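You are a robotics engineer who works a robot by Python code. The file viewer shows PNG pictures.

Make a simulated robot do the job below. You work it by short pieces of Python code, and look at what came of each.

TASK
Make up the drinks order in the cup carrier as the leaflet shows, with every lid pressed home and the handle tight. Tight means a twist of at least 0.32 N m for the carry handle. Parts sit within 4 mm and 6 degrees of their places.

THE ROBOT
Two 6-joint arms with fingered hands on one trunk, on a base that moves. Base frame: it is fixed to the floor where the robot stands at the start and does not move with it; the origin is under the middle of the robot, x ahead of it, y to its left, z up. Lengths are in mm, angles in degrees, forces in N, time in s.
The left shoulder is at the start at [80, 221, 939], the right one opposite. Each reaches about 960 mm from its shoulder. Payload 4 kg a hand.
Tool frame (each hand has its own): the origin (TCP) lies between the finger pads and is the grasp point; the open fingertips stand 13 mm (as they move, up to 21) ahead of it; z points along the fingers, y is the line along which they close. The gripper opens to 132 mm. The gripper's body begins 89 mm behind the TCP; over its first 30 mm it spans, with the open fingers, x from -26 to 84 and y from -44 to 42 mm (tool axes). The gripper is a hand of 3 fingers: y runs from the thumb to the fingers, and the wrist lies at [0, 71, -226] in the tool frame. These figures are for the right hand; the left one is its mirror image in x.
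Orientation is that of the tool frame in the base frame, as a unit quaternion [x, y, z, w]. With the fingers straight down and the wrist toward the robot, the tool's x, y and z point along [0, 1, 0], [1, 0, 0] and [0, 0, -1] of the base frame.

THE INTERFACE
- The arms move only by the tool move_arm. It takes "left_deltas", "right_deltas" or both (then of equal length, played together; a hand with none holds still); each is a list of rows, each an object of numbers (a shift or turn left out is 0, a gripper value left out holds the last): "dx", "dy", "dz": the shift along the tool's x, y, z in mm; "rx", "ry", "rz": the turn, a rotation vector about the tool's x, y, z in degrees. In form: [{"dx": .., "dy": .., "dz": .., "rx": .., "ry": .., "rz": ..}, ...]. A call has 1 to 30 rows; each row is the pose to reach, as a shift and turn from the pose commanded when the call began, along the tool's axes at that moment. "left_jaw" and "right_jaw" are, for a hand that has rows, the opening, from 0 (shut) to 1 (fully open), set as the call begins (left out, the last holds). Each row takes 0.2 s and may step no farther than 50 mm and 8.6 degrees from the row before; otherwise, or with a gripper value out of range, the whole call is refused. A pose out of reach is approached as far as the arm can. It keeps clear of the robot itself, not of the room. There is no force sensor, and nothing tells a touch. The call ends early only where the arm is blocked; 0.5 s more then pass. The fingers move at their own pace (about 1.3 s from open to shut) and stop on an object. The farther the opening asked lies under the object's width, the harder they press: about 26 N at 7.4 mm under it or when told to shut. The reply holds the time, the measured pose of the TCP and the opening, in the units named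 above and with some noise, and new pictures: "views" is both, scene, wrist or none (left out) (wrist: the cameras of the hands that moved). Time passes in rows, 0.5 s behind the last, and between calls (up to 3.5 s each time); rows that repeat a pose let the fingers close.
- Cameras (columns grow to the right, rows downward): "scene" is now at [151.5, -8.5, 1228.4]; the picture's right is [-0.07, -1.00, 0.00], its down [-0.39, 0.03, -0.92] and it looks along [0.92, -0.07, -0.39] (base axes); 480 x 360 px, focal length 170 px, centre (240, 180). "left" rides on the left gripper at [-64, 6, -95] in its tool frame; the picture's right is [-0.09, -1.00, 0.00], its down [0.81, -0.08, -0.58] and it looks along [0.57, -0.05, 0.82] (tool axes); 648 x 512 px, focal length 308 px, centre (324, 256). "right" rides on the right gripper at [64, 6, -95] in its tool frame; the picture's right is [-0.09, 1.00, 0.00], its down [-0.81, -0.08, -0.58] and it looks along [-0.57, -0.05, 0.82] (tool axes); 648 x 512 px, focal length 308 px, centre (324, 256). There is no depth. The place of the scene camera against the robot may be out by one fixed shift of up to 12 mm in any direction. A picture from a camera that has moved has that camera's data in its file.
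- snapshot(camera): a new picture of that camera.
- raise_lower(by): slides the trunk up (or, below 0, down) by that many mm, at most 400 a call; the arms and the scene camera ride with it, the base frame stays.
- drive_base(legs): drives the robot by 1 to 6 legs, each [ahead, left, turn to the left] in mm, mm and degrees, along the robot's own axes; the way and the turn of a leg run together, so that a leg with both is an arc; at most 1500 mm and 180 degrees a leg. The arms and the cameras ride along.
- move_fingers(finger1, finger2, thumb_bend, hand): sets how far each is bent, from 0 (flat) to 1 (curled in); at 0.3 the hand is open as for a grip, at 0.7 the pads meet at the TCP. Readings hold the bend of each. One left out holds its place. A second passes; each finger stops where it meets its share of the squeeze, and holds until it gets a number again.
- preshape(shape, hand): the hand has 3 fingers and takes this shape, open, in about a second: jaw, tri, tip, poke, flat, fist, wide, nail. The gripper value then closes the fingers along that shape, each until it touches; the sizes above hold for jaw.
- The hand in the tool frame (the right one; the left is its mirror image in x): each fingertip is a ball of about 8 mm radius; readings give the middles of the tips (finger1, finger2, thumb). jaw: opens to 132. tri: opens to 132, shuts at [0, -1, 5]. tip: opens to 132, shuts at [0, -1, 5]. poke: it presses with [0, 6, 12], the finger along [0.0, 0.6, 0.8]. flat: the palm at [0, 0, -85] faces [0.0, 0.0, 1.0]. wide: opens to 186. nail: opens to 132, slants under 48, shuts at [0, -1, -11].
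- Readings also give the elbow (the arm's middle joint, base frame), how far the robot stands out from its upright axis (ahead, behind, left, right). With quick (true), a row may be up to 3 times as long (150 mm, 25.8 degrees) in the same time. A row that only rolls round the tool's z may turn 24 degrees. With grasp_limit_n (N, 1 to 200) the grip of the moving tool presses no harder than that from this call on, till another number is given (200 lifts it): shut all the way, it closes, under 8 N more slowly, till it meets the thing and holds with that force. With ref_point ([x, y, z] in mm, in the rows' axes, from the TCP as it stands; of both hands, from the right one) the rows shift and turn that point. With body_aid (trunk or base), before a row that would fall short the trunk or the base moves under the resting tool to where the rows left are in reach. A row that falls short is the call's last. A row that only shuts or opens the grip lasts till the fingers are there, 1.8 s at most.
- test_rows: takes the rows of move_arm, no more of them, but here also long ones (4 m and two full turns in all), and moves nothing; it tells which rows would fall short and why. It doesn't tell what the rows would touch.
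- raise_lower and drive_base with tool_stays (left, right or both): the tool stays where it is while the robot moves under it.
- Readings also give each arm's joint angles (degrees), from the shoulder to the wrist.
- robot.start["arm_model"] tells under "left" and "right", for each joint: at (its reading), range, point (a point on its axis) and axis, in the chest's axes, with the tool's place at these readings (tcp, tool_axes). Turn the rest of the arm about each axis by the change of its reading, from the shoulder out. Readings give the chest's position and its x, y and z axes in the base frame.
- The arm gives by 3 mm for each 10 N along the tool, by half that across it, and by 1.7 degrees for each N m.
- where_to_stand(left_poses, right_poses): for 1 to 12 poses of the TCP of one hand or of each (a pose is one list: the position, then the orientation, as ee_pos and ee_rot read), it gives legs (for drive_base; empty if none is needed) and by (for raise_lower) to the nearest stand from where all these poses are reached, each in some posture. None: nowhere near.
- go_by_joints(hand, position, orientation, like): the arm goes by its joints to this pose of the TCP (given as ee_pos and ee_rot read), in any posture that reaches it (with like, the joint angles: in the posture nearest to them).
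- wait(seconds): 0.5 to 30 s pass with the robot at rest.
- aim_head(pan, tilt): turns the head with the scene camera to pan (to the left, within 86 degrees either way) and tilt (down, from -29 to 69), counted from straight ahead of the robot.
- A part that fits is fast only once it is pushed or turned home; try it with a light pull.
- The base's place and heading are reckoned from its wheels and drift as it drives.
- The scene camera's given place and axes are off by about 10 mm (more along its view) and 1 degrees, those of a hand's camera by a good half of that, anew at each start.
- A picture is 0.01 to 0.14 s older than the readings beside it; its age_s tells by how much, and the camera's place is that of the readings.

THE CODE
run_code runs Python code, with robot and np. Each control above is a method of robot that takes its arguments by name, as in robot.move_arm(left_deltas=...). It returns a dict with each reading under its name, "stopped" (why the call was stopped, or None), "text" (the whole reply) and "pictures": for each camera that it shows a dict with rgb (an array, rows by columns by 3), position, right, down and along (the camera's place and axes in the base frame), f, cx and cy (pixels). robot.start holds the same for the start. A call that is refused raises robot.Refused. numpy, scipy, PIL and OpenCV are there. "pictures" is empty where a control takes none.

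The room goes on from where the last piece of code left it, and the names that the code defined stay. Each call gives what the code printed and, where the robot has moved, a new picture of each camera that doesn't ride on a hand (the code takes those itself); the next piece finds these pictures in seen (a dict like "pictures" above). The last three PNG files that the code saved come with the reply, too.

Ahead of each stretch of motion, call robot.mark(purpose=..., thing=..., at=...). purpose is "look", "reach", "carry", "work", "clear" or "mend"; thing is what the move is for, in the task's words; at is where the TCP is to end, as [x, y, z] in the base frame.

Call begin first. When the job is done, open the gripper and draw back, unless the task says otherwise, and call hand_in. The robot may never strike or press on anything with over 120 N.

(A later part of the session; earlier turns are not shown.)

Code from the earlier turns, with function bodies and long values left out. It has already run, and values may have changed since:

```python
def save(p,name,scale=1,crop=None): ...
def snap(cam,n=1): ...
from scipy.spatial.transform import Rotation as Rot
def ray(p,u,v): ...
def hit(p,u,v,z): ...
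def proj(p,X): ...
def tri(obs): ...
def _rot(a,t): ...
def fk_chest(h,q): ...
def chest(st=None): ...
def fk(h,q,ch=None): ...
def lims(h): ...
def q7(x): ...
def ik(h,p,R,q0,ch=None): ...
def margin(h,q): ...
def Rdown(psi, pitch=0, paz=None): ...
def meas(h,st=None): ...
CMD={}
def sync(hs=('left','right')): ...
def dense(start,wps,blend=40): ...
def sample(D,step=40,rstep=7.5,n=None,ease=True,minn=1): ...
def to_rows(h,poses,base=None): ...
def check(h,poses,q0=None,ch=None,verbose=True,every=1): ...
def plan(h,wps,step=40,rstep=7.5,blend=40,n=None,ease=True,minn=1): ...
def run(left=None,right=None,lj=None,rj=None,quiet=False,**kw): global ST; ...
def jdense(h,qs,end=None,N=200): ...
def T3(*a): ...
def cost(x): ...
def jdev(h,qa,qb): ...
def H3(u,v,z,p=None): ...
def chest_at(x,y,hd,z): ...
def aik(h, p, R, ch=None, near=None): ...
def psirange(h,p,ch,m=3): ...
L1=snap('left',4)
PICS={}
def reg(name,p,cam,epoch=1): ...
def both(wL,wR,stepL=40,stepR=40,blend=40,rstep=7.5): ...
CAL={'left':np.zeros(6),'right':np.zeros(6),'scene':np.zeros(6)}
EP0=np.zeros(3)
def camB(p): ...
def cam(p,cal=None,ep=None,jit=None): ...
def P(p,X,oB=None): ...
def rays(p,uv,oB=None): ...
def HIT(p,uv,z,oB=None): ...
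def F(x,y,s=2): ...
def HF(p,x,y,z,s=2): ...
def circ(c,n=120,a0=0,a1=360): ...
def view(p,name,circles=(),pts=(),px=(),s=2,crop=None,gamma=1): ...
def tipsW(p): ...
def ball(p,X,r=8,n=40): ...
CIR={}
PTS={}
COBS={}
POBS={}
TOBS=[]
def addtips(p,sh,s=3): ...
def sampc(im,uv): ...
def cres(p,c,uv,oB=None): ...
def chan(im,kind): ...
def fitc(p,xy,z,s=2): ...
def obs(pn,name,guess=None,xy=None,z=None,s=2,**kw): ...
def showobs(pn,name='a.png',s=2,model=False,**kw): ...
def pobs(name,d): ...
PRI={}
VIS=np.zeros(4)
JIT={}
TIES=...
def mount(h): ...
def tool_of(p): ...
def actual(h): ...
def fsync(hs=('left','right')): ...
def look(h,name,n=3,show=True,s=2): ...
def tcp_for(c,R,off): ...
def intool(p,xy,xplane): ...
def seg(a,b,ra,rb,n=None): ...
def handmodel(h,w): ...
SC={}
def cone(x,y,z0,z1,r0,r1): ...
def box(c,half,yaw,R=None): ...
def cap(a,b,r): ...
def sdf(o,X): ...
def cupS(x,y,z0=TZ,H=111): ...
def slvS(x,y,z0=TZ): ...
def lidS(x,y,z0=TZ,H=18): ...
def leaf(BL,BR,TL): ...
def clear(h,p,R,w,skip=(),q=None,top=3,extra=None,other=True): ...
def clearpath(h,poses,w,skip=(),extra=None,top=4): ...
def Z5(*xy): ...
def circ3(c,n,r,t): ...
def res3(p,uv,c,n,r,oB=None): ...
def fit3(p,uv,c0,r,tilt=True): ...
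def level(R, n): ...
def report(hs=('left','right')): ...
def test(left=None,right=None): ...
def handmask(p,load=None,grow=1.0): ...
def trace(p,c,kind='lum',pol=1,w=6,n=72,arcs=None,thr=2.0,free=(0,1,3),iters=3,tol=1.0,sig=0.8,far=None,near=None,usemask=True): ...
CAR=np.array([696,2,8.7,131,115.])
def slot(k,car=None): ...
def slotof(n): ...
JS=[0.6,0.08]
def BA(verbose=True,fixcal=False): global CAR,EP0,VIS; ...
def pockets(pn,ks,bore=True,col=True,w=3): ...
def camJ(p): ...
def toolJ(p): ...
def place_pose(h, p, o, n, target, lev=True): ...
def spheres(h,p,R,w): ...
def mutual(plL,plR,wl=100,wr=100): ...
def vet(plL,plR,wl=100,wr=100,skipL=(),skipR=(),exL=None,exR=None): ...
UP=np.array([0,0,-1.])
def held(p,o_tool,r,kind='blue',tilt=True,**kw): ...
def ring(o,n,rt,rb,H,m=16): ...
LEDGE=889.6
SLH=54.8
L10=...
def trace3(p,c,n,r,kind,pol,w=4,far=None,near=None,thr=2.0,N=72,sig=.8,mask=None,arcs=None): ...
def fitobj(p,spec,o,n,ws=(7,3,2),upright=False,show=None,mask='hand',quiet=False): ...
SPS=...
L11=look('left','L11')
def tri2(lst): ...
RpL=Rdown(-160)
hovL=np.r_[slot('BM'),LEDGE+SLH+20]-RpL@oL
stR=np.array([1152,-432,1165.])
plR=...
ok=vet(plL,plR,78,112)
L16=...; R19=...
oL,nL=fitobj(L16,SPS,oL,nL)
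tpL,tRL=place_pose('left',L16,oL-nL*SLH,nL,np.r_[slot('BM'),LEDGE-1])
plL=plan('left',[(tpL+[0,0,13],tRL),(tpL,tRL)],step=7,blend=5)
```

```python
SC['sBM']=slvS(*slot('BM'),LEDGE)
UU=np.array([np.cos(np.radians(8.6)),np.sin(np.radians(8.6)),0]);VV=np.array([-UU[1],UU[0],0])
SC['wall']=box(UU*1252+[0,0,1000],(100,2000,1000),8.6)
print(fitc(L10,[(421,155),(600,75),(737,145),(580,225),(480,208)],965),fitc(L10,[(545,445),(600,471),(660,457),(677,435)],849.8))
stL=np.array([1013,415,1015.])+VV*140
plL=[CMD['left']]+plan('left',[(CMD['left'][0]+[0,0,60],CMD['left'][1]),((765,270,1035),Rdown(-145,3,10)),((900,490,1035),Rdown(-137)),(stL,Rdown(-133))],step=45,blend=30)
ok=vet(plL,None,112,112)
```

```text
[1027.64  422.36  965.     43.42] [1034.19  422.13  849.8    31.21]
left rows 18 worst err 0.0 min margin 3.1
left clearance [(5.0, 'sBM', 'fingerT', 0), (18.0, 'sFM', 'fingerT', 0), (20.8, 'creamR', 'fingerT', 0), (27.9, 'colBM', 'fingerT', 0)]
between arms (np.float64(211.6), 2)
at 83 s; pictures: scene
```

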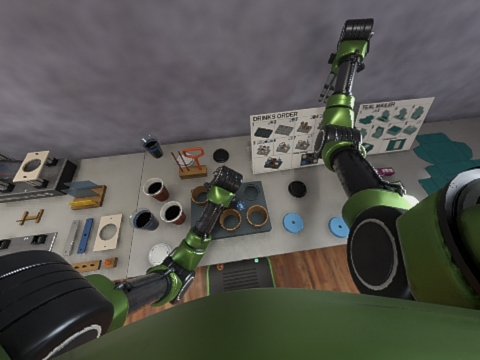

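```python
SC['clrB']=cupS(1032,422,849.8,115)
stL=np.array([1026,420,1015.])+VV*125
plL=[CMD['left']]+plan('left',[(CMD['left'][0]+[0,0,60],CMD['left'][1]),((765,270,1035),Rdown(-145,3,10)),((900,480,1035),Rdown(-137)),(stL,Rdown(-133))],step=45,blend=30)
ok=vet(plL,None,112,112)
ch=chest()
for s in [0,40,80,125]:
    ch2=(ch[0]-VV*s,ch[1])
    for h,ps in [('left',plL[-1]),('right',CMD['right'])]:
        print(s,h,clear(h,ps[0]-VV*s,ps[1],112,('table',),None,2),end=' ')
    print()
ch2=(ch[0]-VV*125,ch[1])
for h,p,R in [('left',np.array([1032,422,955.]),Rdown(-133)),('right',np.array([1175.5,-562,955.]),Rdown(154))]:
    q=aik(h,p,R,ch2);print(h,q,clear(h,p,R,105,('table',),None,5))
```

```text
left rows 18 worst err 0.0 min margin 3.8
left clearance [(5.0, 'sBM', 'fingerT', 0), (15.2, 'wall', 'thumbM', 17), (18.0, 'sFM', 'fingerT', 0), (20.8, 'creamR', 'fingerT', 0)]
between arms (np.float64(211.7), 2)
0 left [(15.2, 'wall', 'thumbM'), (54.9, 'clrB', 'fingerT')] 0 right [(16.2, 'wall', 'thumbM'), (34.5, 'leaf1', 'fingerT')] 
40 left [(15.2, 'wall', 'thumbM'), (39.6, 'clrB', 'fingerT')] 40 right [(16.2, 'wall', 'thumbM'), (34.4, 'leaf1', 'fingerT')] 
80 left [(15.2, 'wall', 'thumbM'), (37.6, 'clrB', 'fingerT')] 80 right [(16.2, 'wall', 'thumbM'), (34.4, 'leaf1', 'fingerT')] 
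125 left [(15.2, 'wall', 'thumbM'), (39.3, 'clrB', 'thumbT')] 125 right [(16.2, 'wall', 'thumbM'), (35.7, 'leaf1', 'fingerT')] 
left [  20.54   52.39    0.     36.87  -14.56  -51.48 -156.9 ] [(6.0, 'clrB', 'thumbT'), (9.3, 'wall', 'thumbP'), (99.4, 'wlB', 'fingerT'), (135.1, 'block', 'fingerT'), (141.2, 'st1', 'wrist')]
right [  21.03   50.57    0.     40.54  -10.97  -52.27 -162.91] [(3.4, 'grnB', 'thumbT'), (9.8, 'leaf1', 'wrist'), (12.3, 'wall', 'thumbP'), (50.0, 'leaf2', 'cam'), (322.8, 'blB', 'fingerT')]
at 83 s; pictures: scene
```

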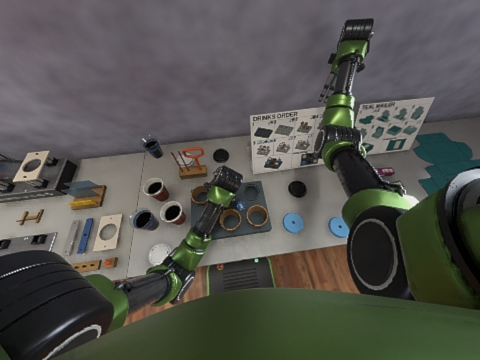

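```python
stL=np.array([1032,422,1015.])+VV*125-UU*28
plL=[CMD['left']]+plan('left',[(CMD['left'][0]+[0,0,60],CMD['left'][1]),((765,270,1035),Rdown(-145,3,10)),((890,470,1035),Rdown(-137)),(stL,Rdown(-133))],step=45,blend=30)
plR=plan('right',[(stR-UU*18,Rdown(154))],n=5)
robot.mark(purpose='reach',thing='the far cold cup and the far tea cup',at=[1005,418,1015])
if vet(plL,plR,112,112):
    run(plL,plR,lj=0.85)
    before={h:actual(h) for h in CMD};ch0=chest()
    ST=robot.drive_base(legs=[[0,-125,0]]);print(ST['stopped'],ST['robot x, y, heading'],ST['chest position'])
    for h in CMD:
        a=actual(h);print(h,a[0]-before[h][0],np.degrees(Rot.from_matrix(a[1]@before[h][1].T).as_rotvec()))
    L18=look('left','L18');R20=look('right','R20')
```

```text
left rows 18 worst err 0.0 min margin 4.0
left clearance [(5.0, 'sBM', 'fingerT', 0), (18.0, 'sFM', 'fingerT', 0), (20.8, 'creamR', 'fingerT', 0), (27.9, 'colBM', 'fingerT', 0)]
right rows 5 worst err 0.0 min margin 3.1
right clearance [(18.4, 'wall', 'thumbM', 0), (34.2, 'leaf1', 'fingerT', 1), (195.1, 'grnB', 'thumbT', 4), (218.9, 'leaf2', 'thumbT', 4)]
between arms (np.float64(210.0), 2)
left cmd [ 985.62  541.41 1015.  ] d cam [-3.4   1.27  2.54] d rd [-3.12  0.79  1.3 ] rot d [-0.08 -0.09 -0.04] [-0.04 -0.11  0.08] w 110.8 q [  21.9   45.    62.   -11.2  -68.4 -162.9]
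right cmd [1134.2  -434.69 1165.  ] d cam [-0.67 -0.04  1.62] d rd [-1.6   1.09  0.4 ] rot d [-0.21 -0.22 -0.12] [-0.19 -0.12  0.01] w 112.8 q [  21.2   53.6   71.3   -8.7  -85.4 -169. ]
None [356.0, -180.5, 8.8] [364.7, -180.1, 1420.4]
left [  16.97 -122.16   -2.18] [-0.02 -0.01  0.09]
right [  18.63 -119.17   -1.12] [0.05 0.12 0.08]
at 90 s; pictures: scene, l.png, r.png
```

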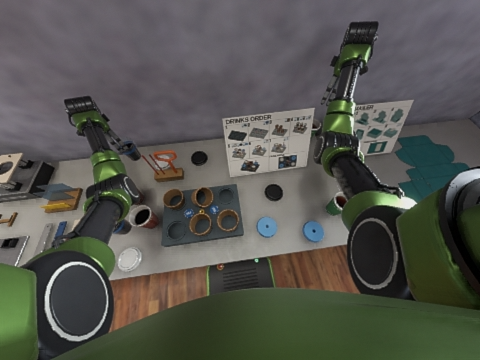

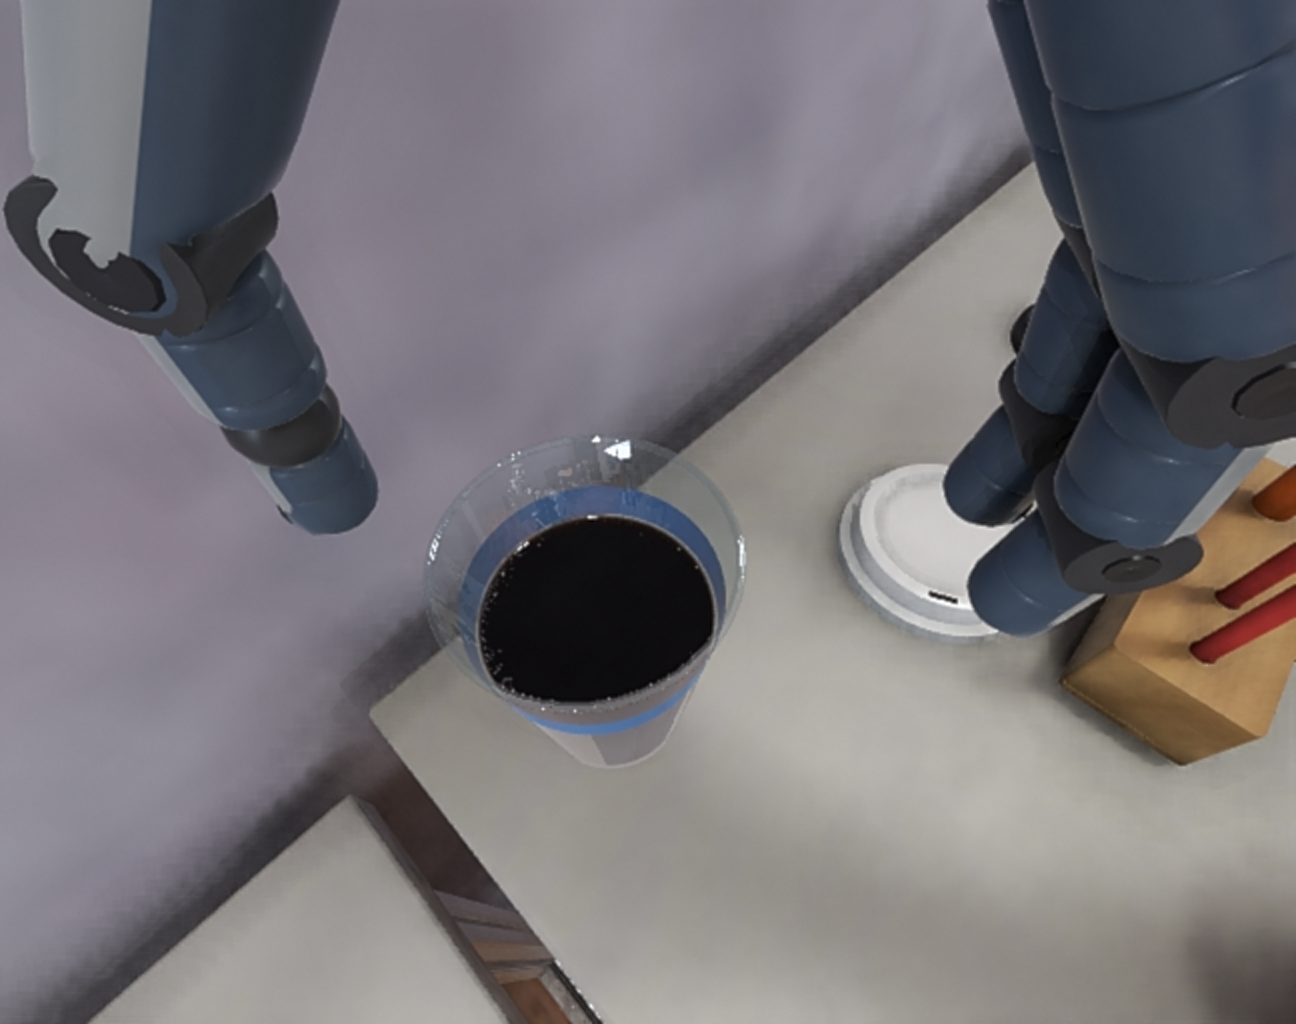

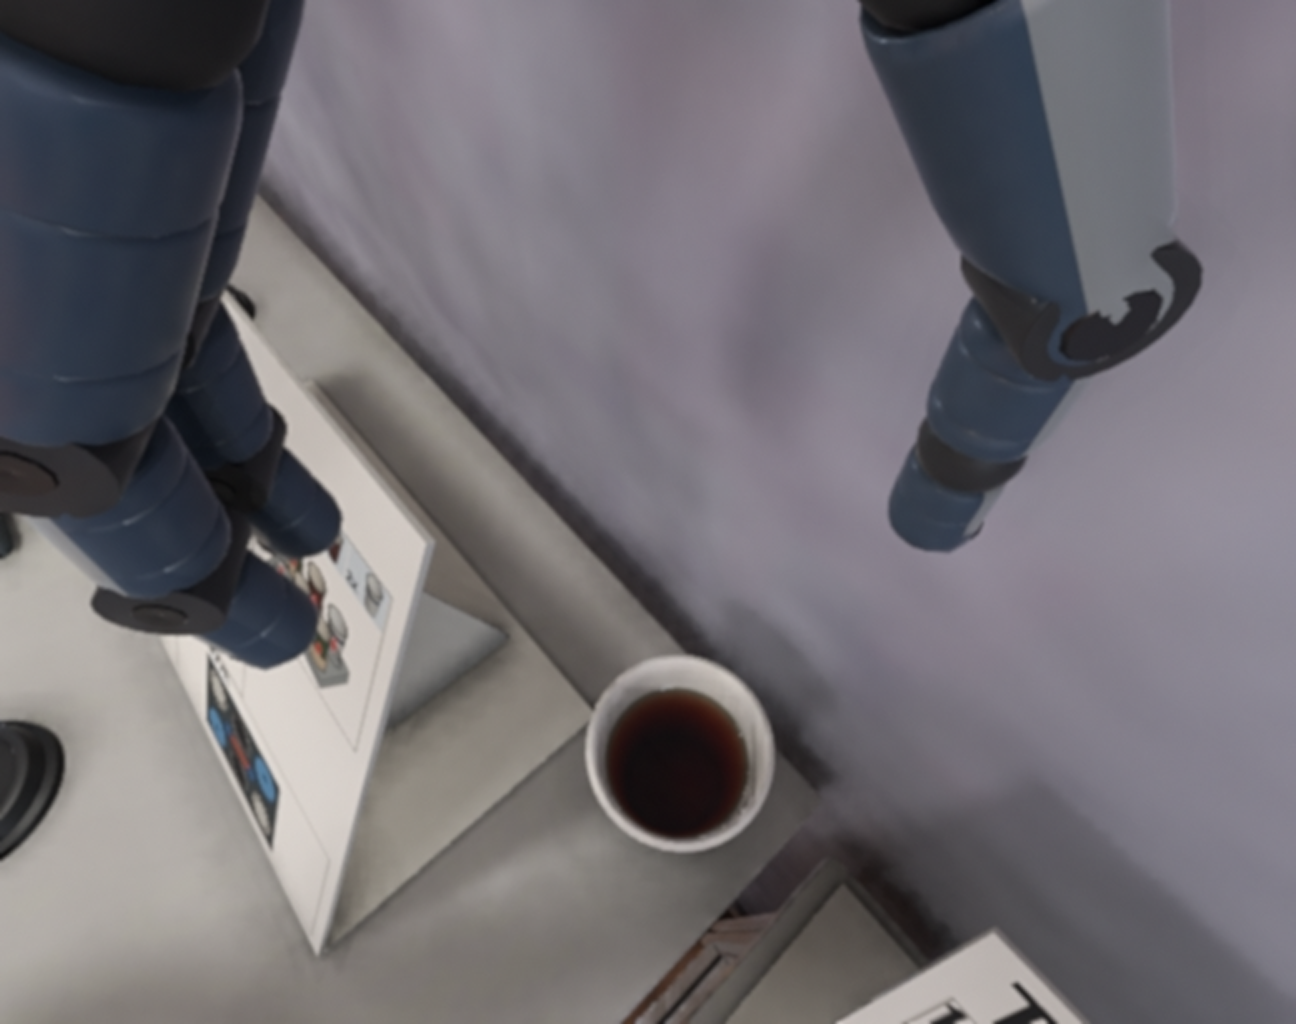

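```python
for h in CMD:
    a=actual(h);CMD[h]=(CMD[h][0]+np.array([17.8,-120.7,0]),Rot.from_rotvec([0,0,np.radians(.08)]).as_matrix()@CMD[h][1])
EPOCH=2;EPS={0:EP0.copy(),1:np.zeros(3),2:np.zeros(3)}
L18['epoch']=R20['epoch']=2
def reg(name,p,cam,epoch=None):
    p['cam']=cam;p['name']=name;p['epoch']=EPOCH if epoch is None else epoch;PICS[name]=p;return p
def cam(p,cal=None,ep=None,jit=None):
    if '_B' not in p: p['_B']=camB(p)
    o,B=p['_B'];c=(cal or CAL)[p['cam']]
    if jit is not None: c=c+jit
    o=o+B@c[:3];B=B@Rot.from_rotvec(np.radians(c[3:])).as_matrix()
    if p['epoch']!=EPOCH:
        e=EPS[p['epoch']] if ep is None else ep;Z=_rot(np.array([0,0,1.]),np.radians(e[2]));k=np.array([700,0,0.])
        o=Z@(o-k)+k+[e[0],e[1],0];B=Z@B
    return o,B
def BA(verbose=True,fixcal=False):
    global VIS,CAR
    used=sorted({k[0] for k in COBS}|{k[0] for k in POBS})
    cn=sorted({k[1] for k in COBS});pn=sorted({k[1] for k in POBS});ix={};x0=[]
    def add(k,v): ix[k]=np.arange(len(x0),len(x0)+len(v));x0.extend(v)
    for h in CAL: add(('cal',h),CAL[h])
    for e in EPS: add(('ep',e),EPS[e])
    add('vis',VIS);add('car',CAR)
    for n in cn: add(('c',n),CIR[n])
    for n in pn: add(('p',n),PTS[n])
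    for n in used: add(('j',n),JIT.get(n,np.zeros(6)))
    x0=np.array(x0,float);blocks=[]
    def pidx(n): return np.r_[ix[('cal',PICS[n]['cam'])],ix[('j',n)],ix[('ep',PICS[n]['epoch'])] if PICS[n]['epoch']!=EPOCH else []].astype(int)
    def oB(x,n): p=PICS[n];return cam(p,{p['cam']:x[ix[('cal',p['cam'])]]},x[ix[('ep',p['epoch'])]],x[ix[('j',n)]])
    for (n,c),uv in COBS.items():
        u=uv[np.linspace(0,len(uv)-1,min(len(uv),24)).astype(int)];w=np.sqrt(min(len(uv),48)/len(u))/1.2
        blocks.append((('C',n,c),np.r_[pidx(n),ix[('c',c)]],lambda x,n=n,c=c,u=u,w=w:w*cres(PICS[n],x[ix[('c',c)]],u,oB(x,n)),w))
    for (n,c),uv in POBS.items():
        blocks.append((('P',n,c),np.r_[pidx(n),ix[('p',c)]],lambda x,n=n,c=c,uv=uv:(P(PICS[n],x[ix[('p',c)]],oB(x,n))[0]-uv)/1.0,1/1.0))
    for n,k,uv in TOBS:
        def f(x,n=n,k=k,uv=uv):
            p=PICS[n];t,R=p['tool'];v=x[ix['vis']];o=np.r_[0,v[:2]] if k<2 else np.r_[0,v[2:]]
            return (P(p,t+R@(p['tips'][k]+o),cam(p,{p['cam']:x[ix[('cal',p['cam'])]]},np.zeros(3)))[0]-uv)/3.0
        blocks.append((('T',n,k),np.r_[ix[('cal',PICS[n]['cam'])],ix['vis']],f,1/3))
    for h in CAL:
        sg=np.r_[[4]*3,[.5]*3] if h!='scene' else np.r_[[10]*3,[1]*3];c0=CAL[h].copy()
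        blocks.append((('pri',h,0),ix[('cal',h)],(lambda x,h=h,sg=sg:x[ix[('cal',h)]]/sg) if not fixcal else (lambda x,h=h,c0=c0:(x[ix[('cal',h)]]-c0)*100),1))
    for e in EPS: blocks.append((('pri','ep',e),ix[('ep',e)],lambda x,e=e:x[ix[('ep',e)]]/[10,10,1],1))
    blocks.append((('pri','vis',0),ix['vis'],lambda x:x[ix['vis']]/1.5,1))
    for n in used: blocks.append((('pri',n,'j'),ix[('j',n)],lambda x,n=n:x[ix[('j',n)]]/np.r_[[JS[0]]*3,[JS[1]]*3]/(1 if PICS[n]['epoch'] else 2),1))
    for n in cn:
        blocks.append((('pri',n,'c'),ix[('c',n)],lambda x,n=n,c0=np.array(CIR[n]):(x[ix[('c',n)]]-c0)/30,1))
        if slotof(n): blocks.append((('tie',n,'s'),np.r_[ix[('c',n)][:2],ix['car']],lambda x,n=n:(x[ix[('c',n)][:2]]-slot(slotof(n),x[ix['car']]))/(0.05 if n[:4]!='well' else 0.3),1))
    for grp,sg in TIES:
        ii=np.array([ix[('c',n)][i] for n,i in grp if n in cn],int)
        if len(ii)>1: blocks.append((('tie',grp[0],0),ii,lambda x,ii=ii,sg=sg:(x[ii]-x[ii].mean())/sg,1))
    for (n,i),(v,sg) in PRI.items():
        if n in cn: ii=ix[('c',n)][i:i+1];blocks.append((('pri',n,i),ii,lambda x,ii=ii,v=v,sg=sg:(x[ii]-v)/sg,1))
    x=x0.copy()
    for it in range(8):
        Hs=np.zeros((len(x),len(x)));g=np.zeros(len(x))
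        for key,ii,f,w in blocks:
            r=f(x);J=np.zeros((len(r),len(ii)))
            for a,i in enumerate(ii):
                x[i]+=1e-3;J[:,a]=(f(x)-r)/1e-3;x[i]-=1e-3
            ww=1/(1+(r/2.)**2) if key[0] in 'CPT' and it>0 else np.ones(len(r))
            Hs[np.ix_(ii,ii)]+=J.T@(J*ww[:,None]);g[ii]+=J.T@(r*ww)
        dx=-np.linalg.solve(Hs+1e-6*np.eye(len(x)),g);x+=dx
        if it>1 and np.abs(dx).max()<0.05: break
    sd=np.sqrt(np.diag(np.linalg.inv(Hs+1e-6*np.eye(len(x)))))
    for h in CAL: CAL[h]=x[ix[('cal',h)]]
    for e in EPS: EPS[e]=x[ix[('ep',e)]]
    VIS=x[ix['vis']];CAR=x[ix['car']]
    for n in cn: CIR[n]=x[ix[('c',n)]]
    for n in pn: PTS[n]=x[ix[('p',n)]]
    for n in used: JIT[n]=x[ix[('j',n)]]
    print('L',CAL['left'],'R',CAL['right'],'ep1',EPS[1],'car',CAR,sd[ix['car']][:3])
    if verbose:
        for n in cn:
            if verbose is True or n in verbose: print(n,CIR[n],sd[ix[('c',n)]])
        for n in pn:
            if verbose is True or n in verbose: print(n,PTS[n],sd[ix[('p',n)]])
    bad=[(key[1:],round(float(np.sqrt(np.mean(f(x)**2))/w),2)) for key,ii,f,w in blocks if key[0] in 'CP']
    print('worst px',sorted(bad,key=lambda a:-a[1])[:5])
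handmask(L18);handmask(R20)
obs('R20','grnB',xy=[(587,750),(680,655),(774,750),(680,852)],kind='lin',pol=1,w=3)
obs('R20','blB',kind='lin',pol=-1,w=5,near=90)
pobs('leafBR',dict(R20=(319,952)));pobs('leafTR',dict(R20=(428,543),R19=(684,1016)))
pobs('st1b',dict(L18=(1205,652)));pobs('st2b',dict(L18=(1228,597)));pobs('bFLb',dict(L18=(1183,766)));pobs('hdb',dict(L18=(1275,503)))
pobs('bBLb',dict(L18=(1060,683),L10=(1076,668),L11=(1201,600)));pobs('bFLb',dict(L10=(1180,831)));pobs('tabBL',dict(L18=(370,713),L10=(432,346),L11=(397,248)))
obs('L18','clrB',xy=[(425,580),(600,435),(747,560),(575,712),(480,688),(700,660)],z=963,kind='lin',pol=0,w=1.5,thr=1)
obs('L10','clrB',xy=[(421,155),(600,75),(737,145),(580,226),(480,209)],kind='lin',pol=0,w=1.5,thr=1)
obs('L18','clrBband',xy=[(462,600),(595,486),(726,595),(520,508),(680,517)],z=935,kind='blue',pol=1,w=3,far=80)
obs('L10','clrBband',xy=[(457,215),(590,155),(714,205),(500,170),(670,168)],kind='blue',pol=1,w=3,far=70)
TIES+=[([('clrB',0),('clrBband',0)],.1),([('clrB',1),('clrBband',1)],.1)]
BA(verbose=['grnB','clrB','clrBband','leafTR','tabBL']);print(JIT['L18'],JIT['R20'])
print('lf2 TL',tri2([(L1,F(940,8)),(R20,F(995,930))]),'wall?',[HF(R20,*xy,849.8)@UU for xy in [(262,192),(690,655),(822,795)]])
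showobs('L18','a.png',model=True)
```

```text
R20 grnB [1175.33 -560.37  963.75   44.24] 72
R20 blB [ 815.64 -339.25  851.41   46.37] 25
L18 clrB [1028.39  423.79  963.     44.3 ] 46
L10 clrB [1033.32  423.33  963.     44.25] 36
L18 clrBband [1031.43  422.03  935.     41.82] 32
L10 clrBband [1041.55  424.2   935.     43.25] 26
L [ 0.26 -5.17 -0.98 -0.42  0.83  0.72] R [-3.53  0.93 -4.82  0.65 -1.    0.52] ep1 [-0.53  1.21  0.08] car [696.76   3.1    8.72 131.79 114.87] [0.8  0.97 0.1 ]
clrB [1026.51  424.91  965.69   43.18] [0.94 0.72 1.3  0.31]
clrBband [1026.5   424.85  943.05   40.03] [0.94 0.73 1.4  0.41]
grnB [1175.48 -560.48  963.64   44.33] [0.86 0.75 1.19 0.16]
leafTR [1117.89 -502.2  1114.89] [0.86 0.85 1.59]
tabBL [1082.73  509.65  851.41] [1.91 1.1  2.16]
worst px [(('L2', 'slvM'), 1.44), (('L1', 'hdb'), 1.37), (('L18', 'hdb'), 1.14), (('R7', 'bFLt'), 1.09), (('L3', 'hdb'), 1.04)]
[ 0.06 -0.34  0.5   0.05  0.03  0.02] [-0.02  0.06 -0.22  0.   -0.01 -0.03]
lf2 TL (array([1207.05, -665.26, 1054.89]), [array([-0.3, -0. ]), array([-0.1,  1.6])]) wall? [np.float64(1157.2332357747318), np.float64(1148.7147890191525), np.float64(1148.6522877399095)]
at 90 s; pictures: a.png
```

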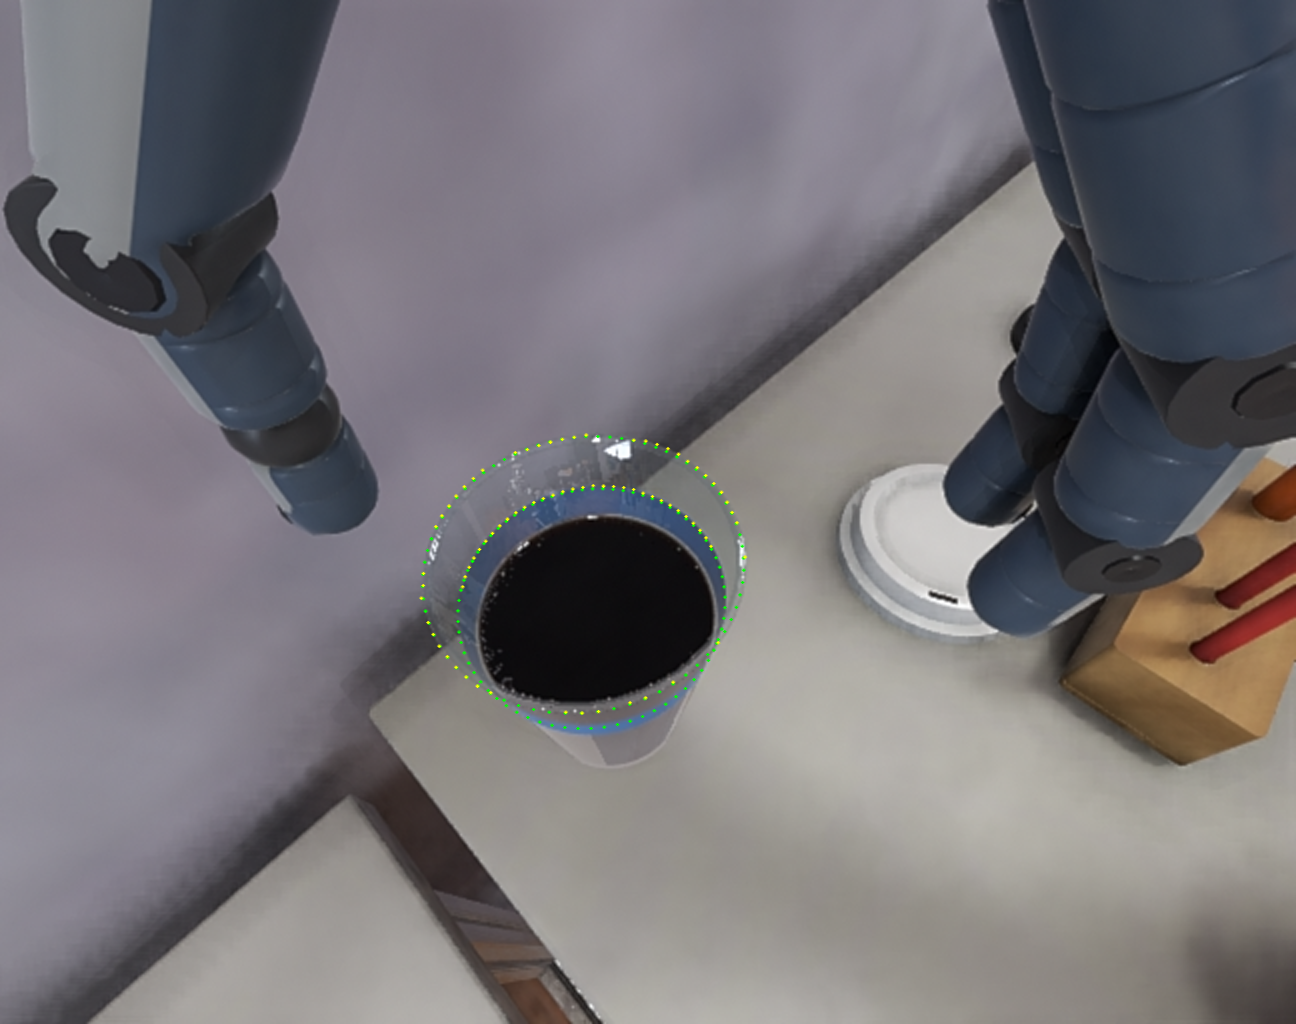

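```python
RIM=965.5
SC['clrB']=cone(*CIR['clrB'][:2],849.8,RIM,30,43.5);SC['grnB']=cone(*CIR['grnB'][:2],849.8,RIM,30,44)
SC['leaf1']=leaf(PTS['leafBR'],PTS['leafBL'],PTS['leafTR']);SC['leaf2']=leaf((1055,-690,791),(1125,-1104,791),(1207,-664,1056))
ST['chest position']=[358.5,-180.3,1420.4]
OC=np.array([0,0,-6.])
RgR=Rdown(155);RgL=Rdown(-131)
def aimed(h,p,o,target,Rw):
    # command that brings the tool, turned to Rw, with its point o to target; p is a picture from the present pose
    t,R=toolJ(p);cp,cR=CMD[h];return cp+(np.array(target,float)-Rw@o-t),Rw@R.T@cR
gR=aimed('right',R20,OC+[0,-1,0],np.r_[CIR['grnB'][:2],RIM],RgR);gL=aimed('left',L18,OC+[0,1.5,0],np.r_[CIR['clrB'][:2],RIM],RgL)
print(gR[0],gL[0])
plR=plan('right',[(gR[0]-VV*22-UU*8+[0,0,175],gR[1]),(gR[0]-VV*18-UU*4+[0,0,85],gR[1]),(gR[0]+[0,0,38],gR[1]),gR],step=24,blend=15)
plL=plan('left',[(gL[0]+[0,0,36],gL[1]),gL],step=14,blend=12,n=len(plR))
ok=vet(plL,plR,106,106)
S,N=handmodel('right',106);X=gR[0]+S[:,:3]@gR[1].T;print((sdf(SC['leaf1'],X)-S[:,3])[N=='wrist'])
```

```text
[1174.43 -561.46  958.78] [1031.72  426.1   959.8 ]
left rows 11 worst err 0.0 min margin 10.5
left clearance [(4.5, 'clrB', 'fingerT', 10), (10.2, 'wall', 'thumbP', 6), (104.8, 'wlB', 'fingerT', 10), (110.3, 'st1', 'arm', 10)]
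right rows 11 worst err 0.0 min margin 1.7
right clearance [(8.0, 'grnB', 'thumbT', 10), (12.5, 'wall', 'thumbP', 9), (16.3, 'leaf1', 'wrist', 10), (52.1, 'leaf2', 'thumbT', 5)]
between arms (np.float64(341.7), 0)
[33.4  20.76 16.3  20.43 32.59 16.59]
at 90 s; pictures: scene
```

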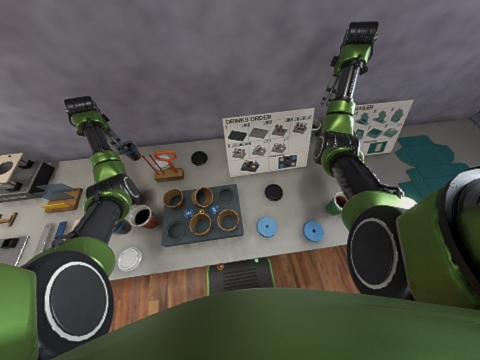

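```python
robot.mark(purpose='reach',thing='the far tea cup and the far cold cup',at=list(map(float,gR[0])))
if ok:
    run(plL,plR,lj=0.81,rj=0.81)
    L19=look('left','L19');R21=look('right','R21')
```

```text
left cmd [1031.72  426.1   959.8 ] d cam [-4.5  -0.88  1.67] d rd [-4.12  0.4   2.3 ] rot d [-0.2  -0.05  0.02] [-0.33 -0.21  0.  ] w 106.0 q [  20.9   51.    41.6  -14.8  -55.1 -156. ]
right cmd [1174.43 -561.46  958.78] d cam [ 1.43 -1.4   1.86] d rd [-0.73 -1.24 -0.98] rot d [-0.32 -0.28  0.09] [-0.3  -0.34 -0.02] w 109.1 q [  21.5   48.9   44.9   -9.4  -54.3 -165.3]
at 93 s; pictures: scene, l.png, r.png
```

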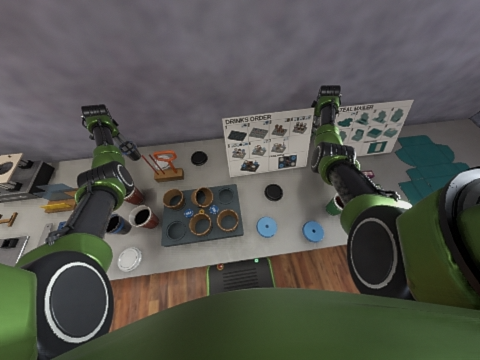

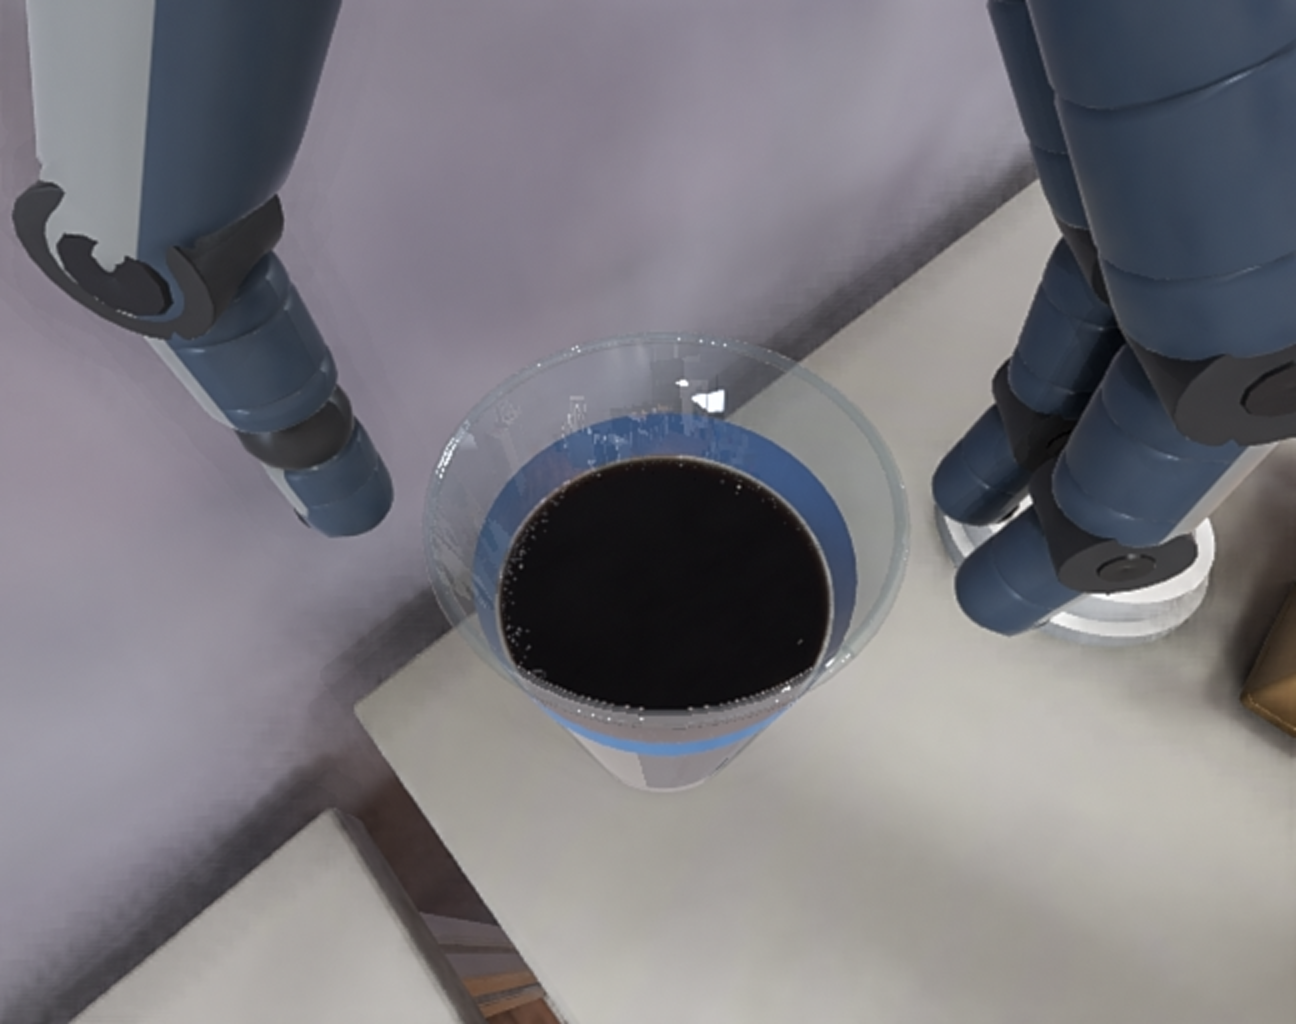

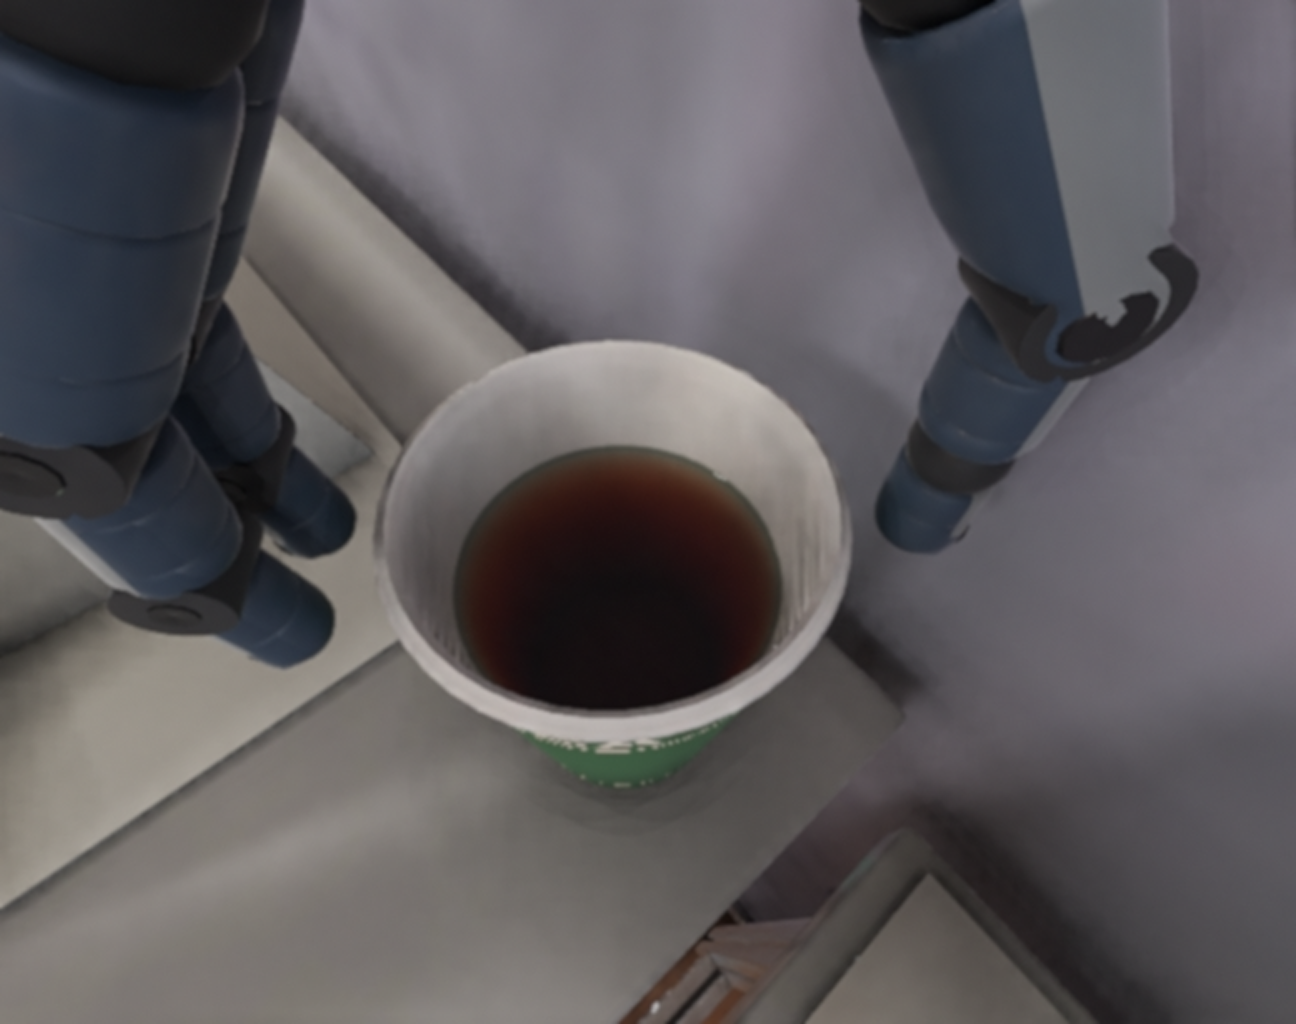

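```python
handmask(L19);handmask(R21)
obs('R21','grnB',kind='lin',pol=1,w=4,thr=1.5);obs('L19','clrB',kind='lin',pol=0,w=2,thr=1);obs('L19','clrBband',kind='blue',pol=1,w=3,far=90)
pobs('tabBL',dict(L19=(355,708)));pobs('bBLb',dict(L19=(1241,697)))
BA(verbose=['grnB','clrB','clrBband'])
def rad(p,c,z,r,kind,pol,w=6,**kw):
    oB=camJ(p);o0=cam(p);uv=trace3(p,np.r_[c[:2],z]-(oB[0]-o0[0]),np.array([0,0,1.]),r,kind,pol,w=w,**kw)
    X=HIT(p,uv,z,oB);rr=np.hypot(*(X[:,:2]-c[:2]).T);return round(float(np.median(rr)),2),round(float(rr.std()),2),len(uv)
print('green bottom',rad(R21,CIR['grnB'],849.8,30,'green',1,near=35))
print('clear bottom',rad(L19,CIR['clrB'],849.8,30,'lin',0,near=35),'band low',rad(L19,CIR['clrB'],931,38.5,'blue',1,near=35))
print('L11 band',[tri2([(L11,F(*a)),(L10,F(*b))]) for a,b in [((565,79),(575,296)),((570,150),(585,334))]])
cL,cR=CMD['left'],CMD['right']
plL=[cL]*4+plan('left',[(cL[0]-UU*4+[0,0,30],cL[1])],step=10);plR=[cR]*4+plan('right',[(cR[0]+[0,0,12],cR[1]),(cR[0]-VV*18-UU*5+[0,0,30],cR[1])],step=10,blend=6)
robot.mark(purpose='carry',thing='the far tea cup and the far cold cup, up',at=list(map(float,plR[-1][0])))
run(plL,plR,lj=0.0,rj=0.0,grasp_limit_n=15)
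L20=look('left','L20');R22=look('right','R22');print(ST['left_fingertips'],ST['right_fingertips'])
```

```text
R21 grnB [1176.67 -559.74  963.64   45.28] 48
L19 clrB [1026.54  424.33  965.69   43.52] 49
L19 clrBband [1027.1   423.94  943.05   40.05] 36
L [ 0.29 -5.09 -0.99 -0.4   0.83  0.71] R [-3.5   0.93 -4.76  0.64 -1.02  0.5 ] ep1 [-0.39  0.62  0.12] car [696.94   2.52   8.77 131.78 114.85] [0.71 0.85 0.09]
clrB [1026.42  424.75  965.76   43.24] [0.74 0.61 1.24 0.29]
clrBband [1026.45  424.68  943.23   40.03] [0.74 0.62 1.33 0.34]
grnB [1175.82 -560.77  964.23   44.38] [0.67 0.59 1.16 0.16]
worst px [(('L2', 'slvM'), 1.45), (('L1', 'hdb'), 1.37), (('L19', 'bBLb'), 1.24), (('L18', 'hdb'), 1.16), (('R7', 'bFLt'), 1.09)]
green bottom (30.02, 0.7, 14)
clear bottom (27.83, 0.45, 14) band low (38.22, 0.08, 14)
L11 band [(array([987.81, 425.73, 942.21]), [array([2.6, 0.1]), array([-1.9,  0. ])]), (array([990.07, 425.54, 927.86]), [array([ 0.1, -0. ]), array([-0.1,  0. ])])]
left cmd [1027.76  425.5   989.8 ] d cam [-3.48 -2.04  1.37] d rd [-4.96 -0.5   2.9 ] rot d [-0.27 -0.11 -0.03] [-0.33 -0.21  0.  ] w 72.6 q [  21.1   49.4   49.5  -13.7  -61.3 -158.1]
right cmd [1172.17 -580.01  988.78] d cam [ 1.6  -0.34  0.22] d rd [ 0.23 -0.79  0.72] rot d [-0.33 -0.23 -0.01] [-0.3  -0.34  0.14] w 74.4 q [  23.1   49.3   49.1   -7.8  -58.7 -168. ]
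[[-11.9, 44.2, 5.3], [12.1, 45.0, 4.6], [0.1, -45.2, 4.1]] [[11.7, 44.1, 5.3], [-11.6, 45.7, 6.0], [0.3, -46.9, 4.0]]
at 97 s; pictures: scene, l.png, r.png
```

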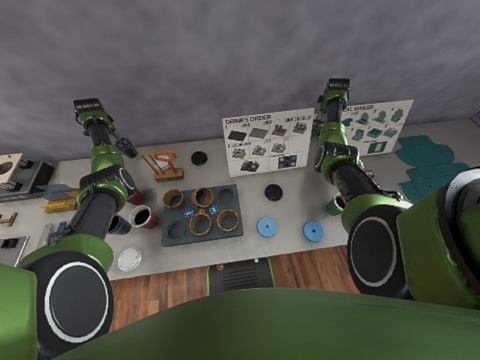

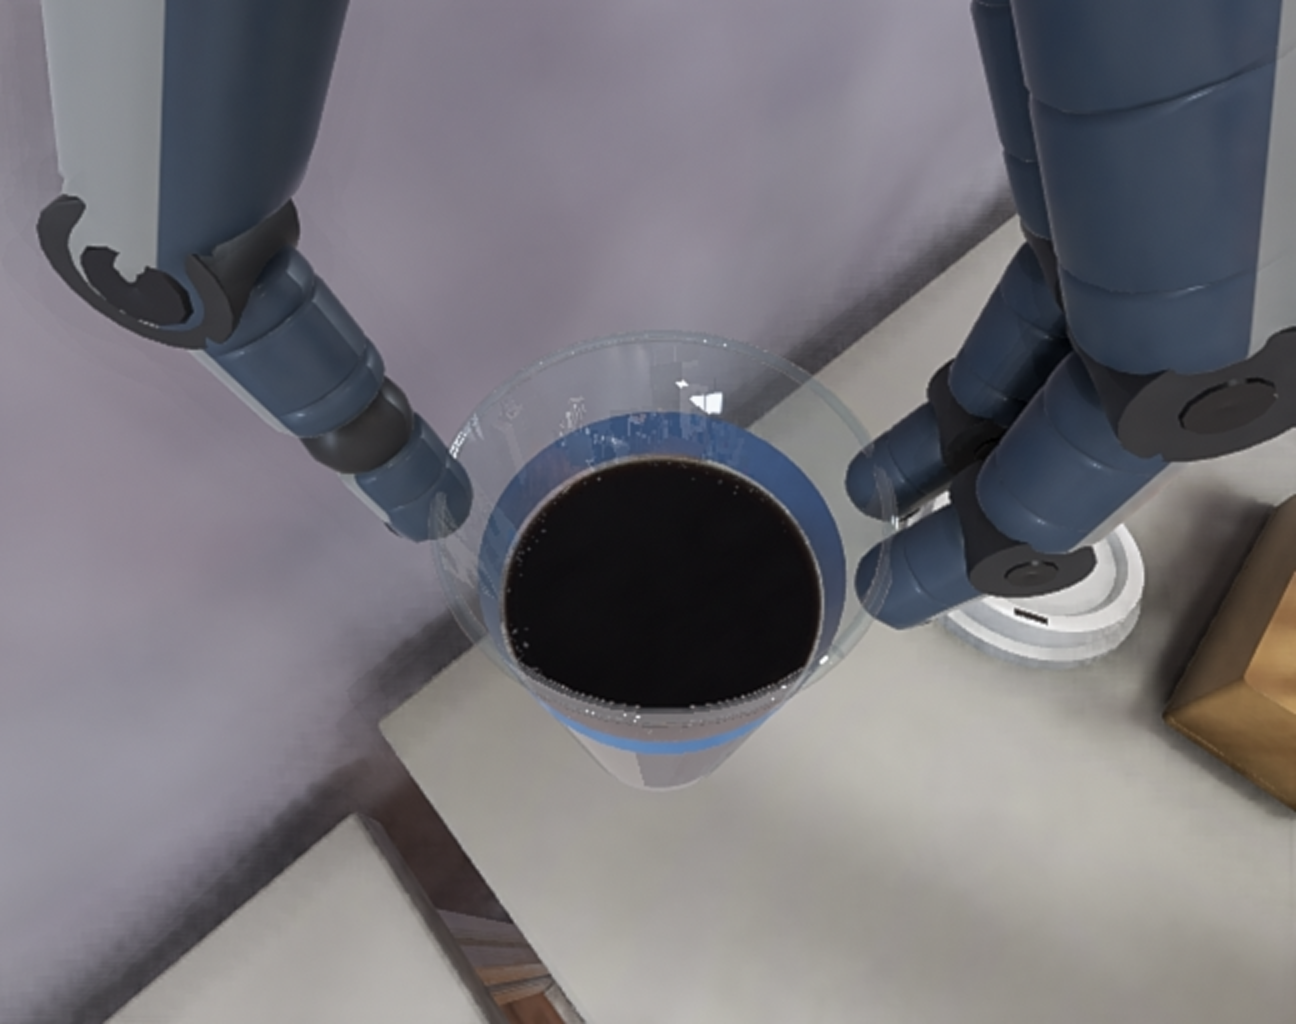

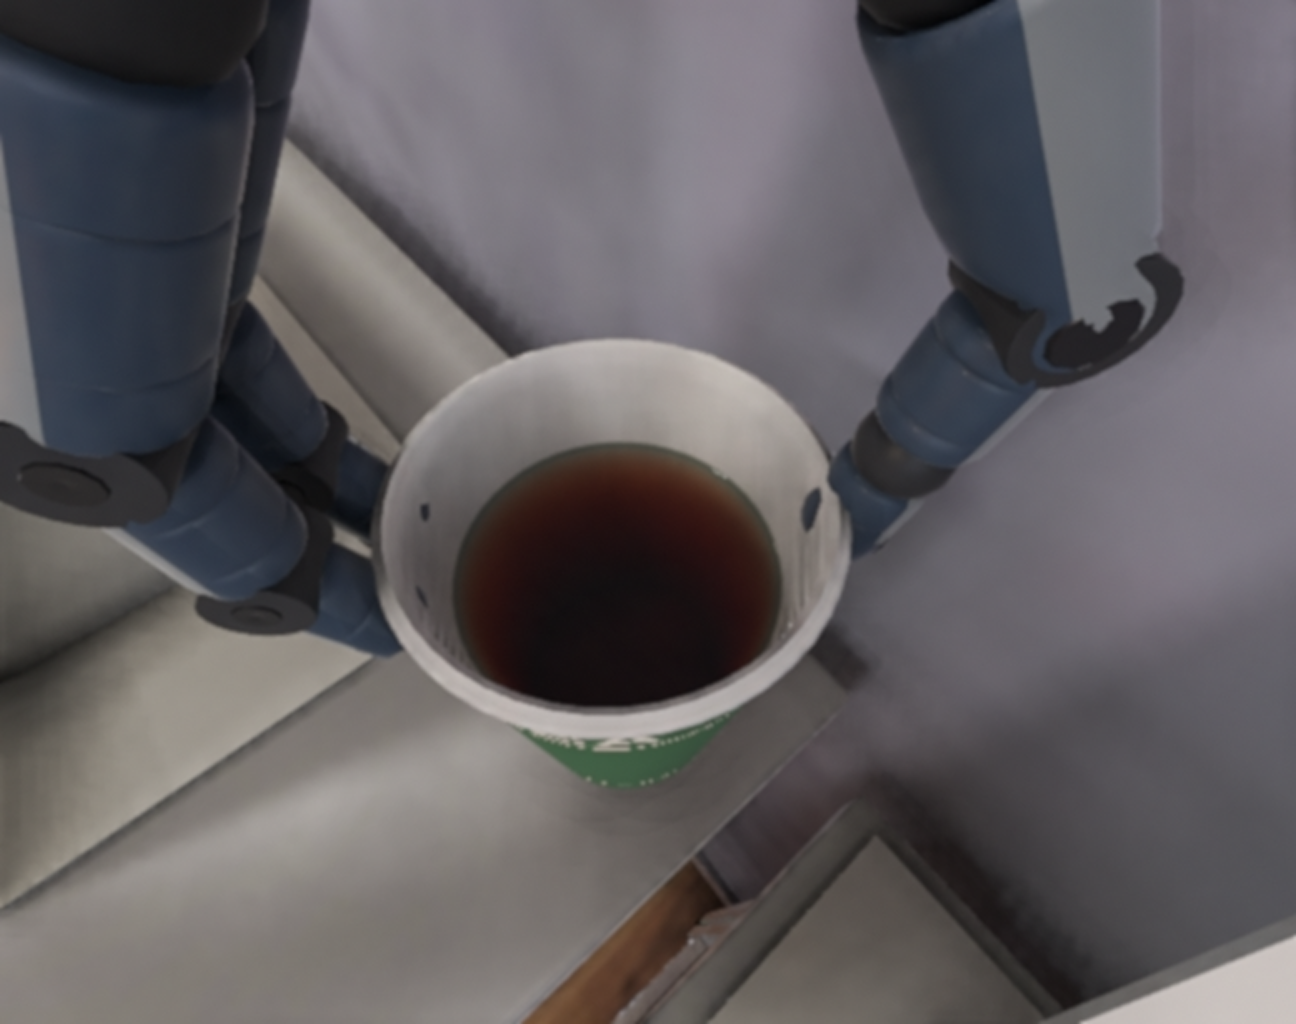

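```python
CH=115.7
SPG=[(1.3,44.5,dict(kind='lin',pol=1,far=60,thr=1.5)),(1.3,44.5,dict(kind='lin',pol=1,near=50,thr=1.5)),(CH,30.0,dict(kind='green',pol=1,near=35))]
SPC=[(22.5,40.0,dict(kind='blue',pol=1,far=90)),(34.5,38.2,dict(kind='blue',pol=1,near=40)),(CH,27.8,dict(kind='lin',pol=0,near=35))]
fitobj(R21,SPG,OC,UP);fitobj(L19,SPC,OC,UP)
oR,nR=fitobj(R22,SPG,OC,UP);oL,nL=fitobj(L20,SPC,OC,UP)
SC.pop('grnB');SC.pop('clrB')
run([CMD['left']],[CMD['right']],grasp_limit_n=10,quiet=True) if False else None
def trunk(by,**kw):
    global ST
    c0=np.array(ST['chest position']);b={h:actual(h)[0] for h in CMD}
    ST=robot.raise_lower(by=by,**kw);print(ST['stopped'],ST['chest position'],ST['trunk travel left (down, up)'])
    stay=kw.get('tool_stays')
    for h in CMD:
        if stay not in (h,'both'): CMD[h]=(CMD[h][0]+[0,0,by],CMD[h][1])
    report()
CHX=np.array([358.5,-180.3]);CHC=_rot(np.array([0,0,1.]),np.radians(8.6))
def chest(st=None): return np.r_[CHX,(st or ST)['chest position'][2]],CHC
robot.mark(purpose='carry',thing='the two cups, up and clear',at=list(map(float,CMD['right'][0]+[0,0,160])))
trunk(160)
```

```text
R21 centre [1176.14 -560.86  966.74] tilt [0.08 0.03] in tool [-1.93  0.57 -6.09] [   0.01   -0.46 -100.  ] pts [24, 18, 11] med 0.19
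L19 centre [1026.06  424.54  966.6 ] tilt [-0.17 -0.13] in tool [-0.43  1.28 -5.12] [   0.06    0.62 -100.  ] pts [36, 16, 13] med 0.17
R22 centre [1173.99 -577.91  995.32] tilt [0.11 0.04] in tool [-2.29  0.82 -6.32] [   0.03   -0.45 -100.  ] pts [24, 18, 10] med 0.20
L20 centre [1023.58  422.56  996.2 ] tilt [-0.46 -0.59] in tool [ 0.07  1.16 -5.02] [  0.37   1.59 -99.99] pts [23, 16, 14] med 0.33
None [366.9, -181.3, 1580.5] [-833.0, 7.0]
left cmd [1027.76  425.5  1149.8 ] d cam [-3.54 -1.25  1.03] d rd [-4.26 -1.2   1.7 ] rot d [-0.29 -0.04 -0.11] [-0.4  -0.07  0.  ] w 72.6 q [  21.    49.4   49.5  -13.7  -61.2 -158. ]
right cmd [1172.17 -580.01 1148.78] d cam [ 2.79 -0.21 -1.  ] d rd [ 1.73 -0.79 -2.08] rot d [-0.34 -0.2   0.05] [-0.3  -0.34  0.14] w 74.4 q [  23.2   49.3   49.1   -7.8  -58.7 -168. ]
at 99 s; pictures: scene
```

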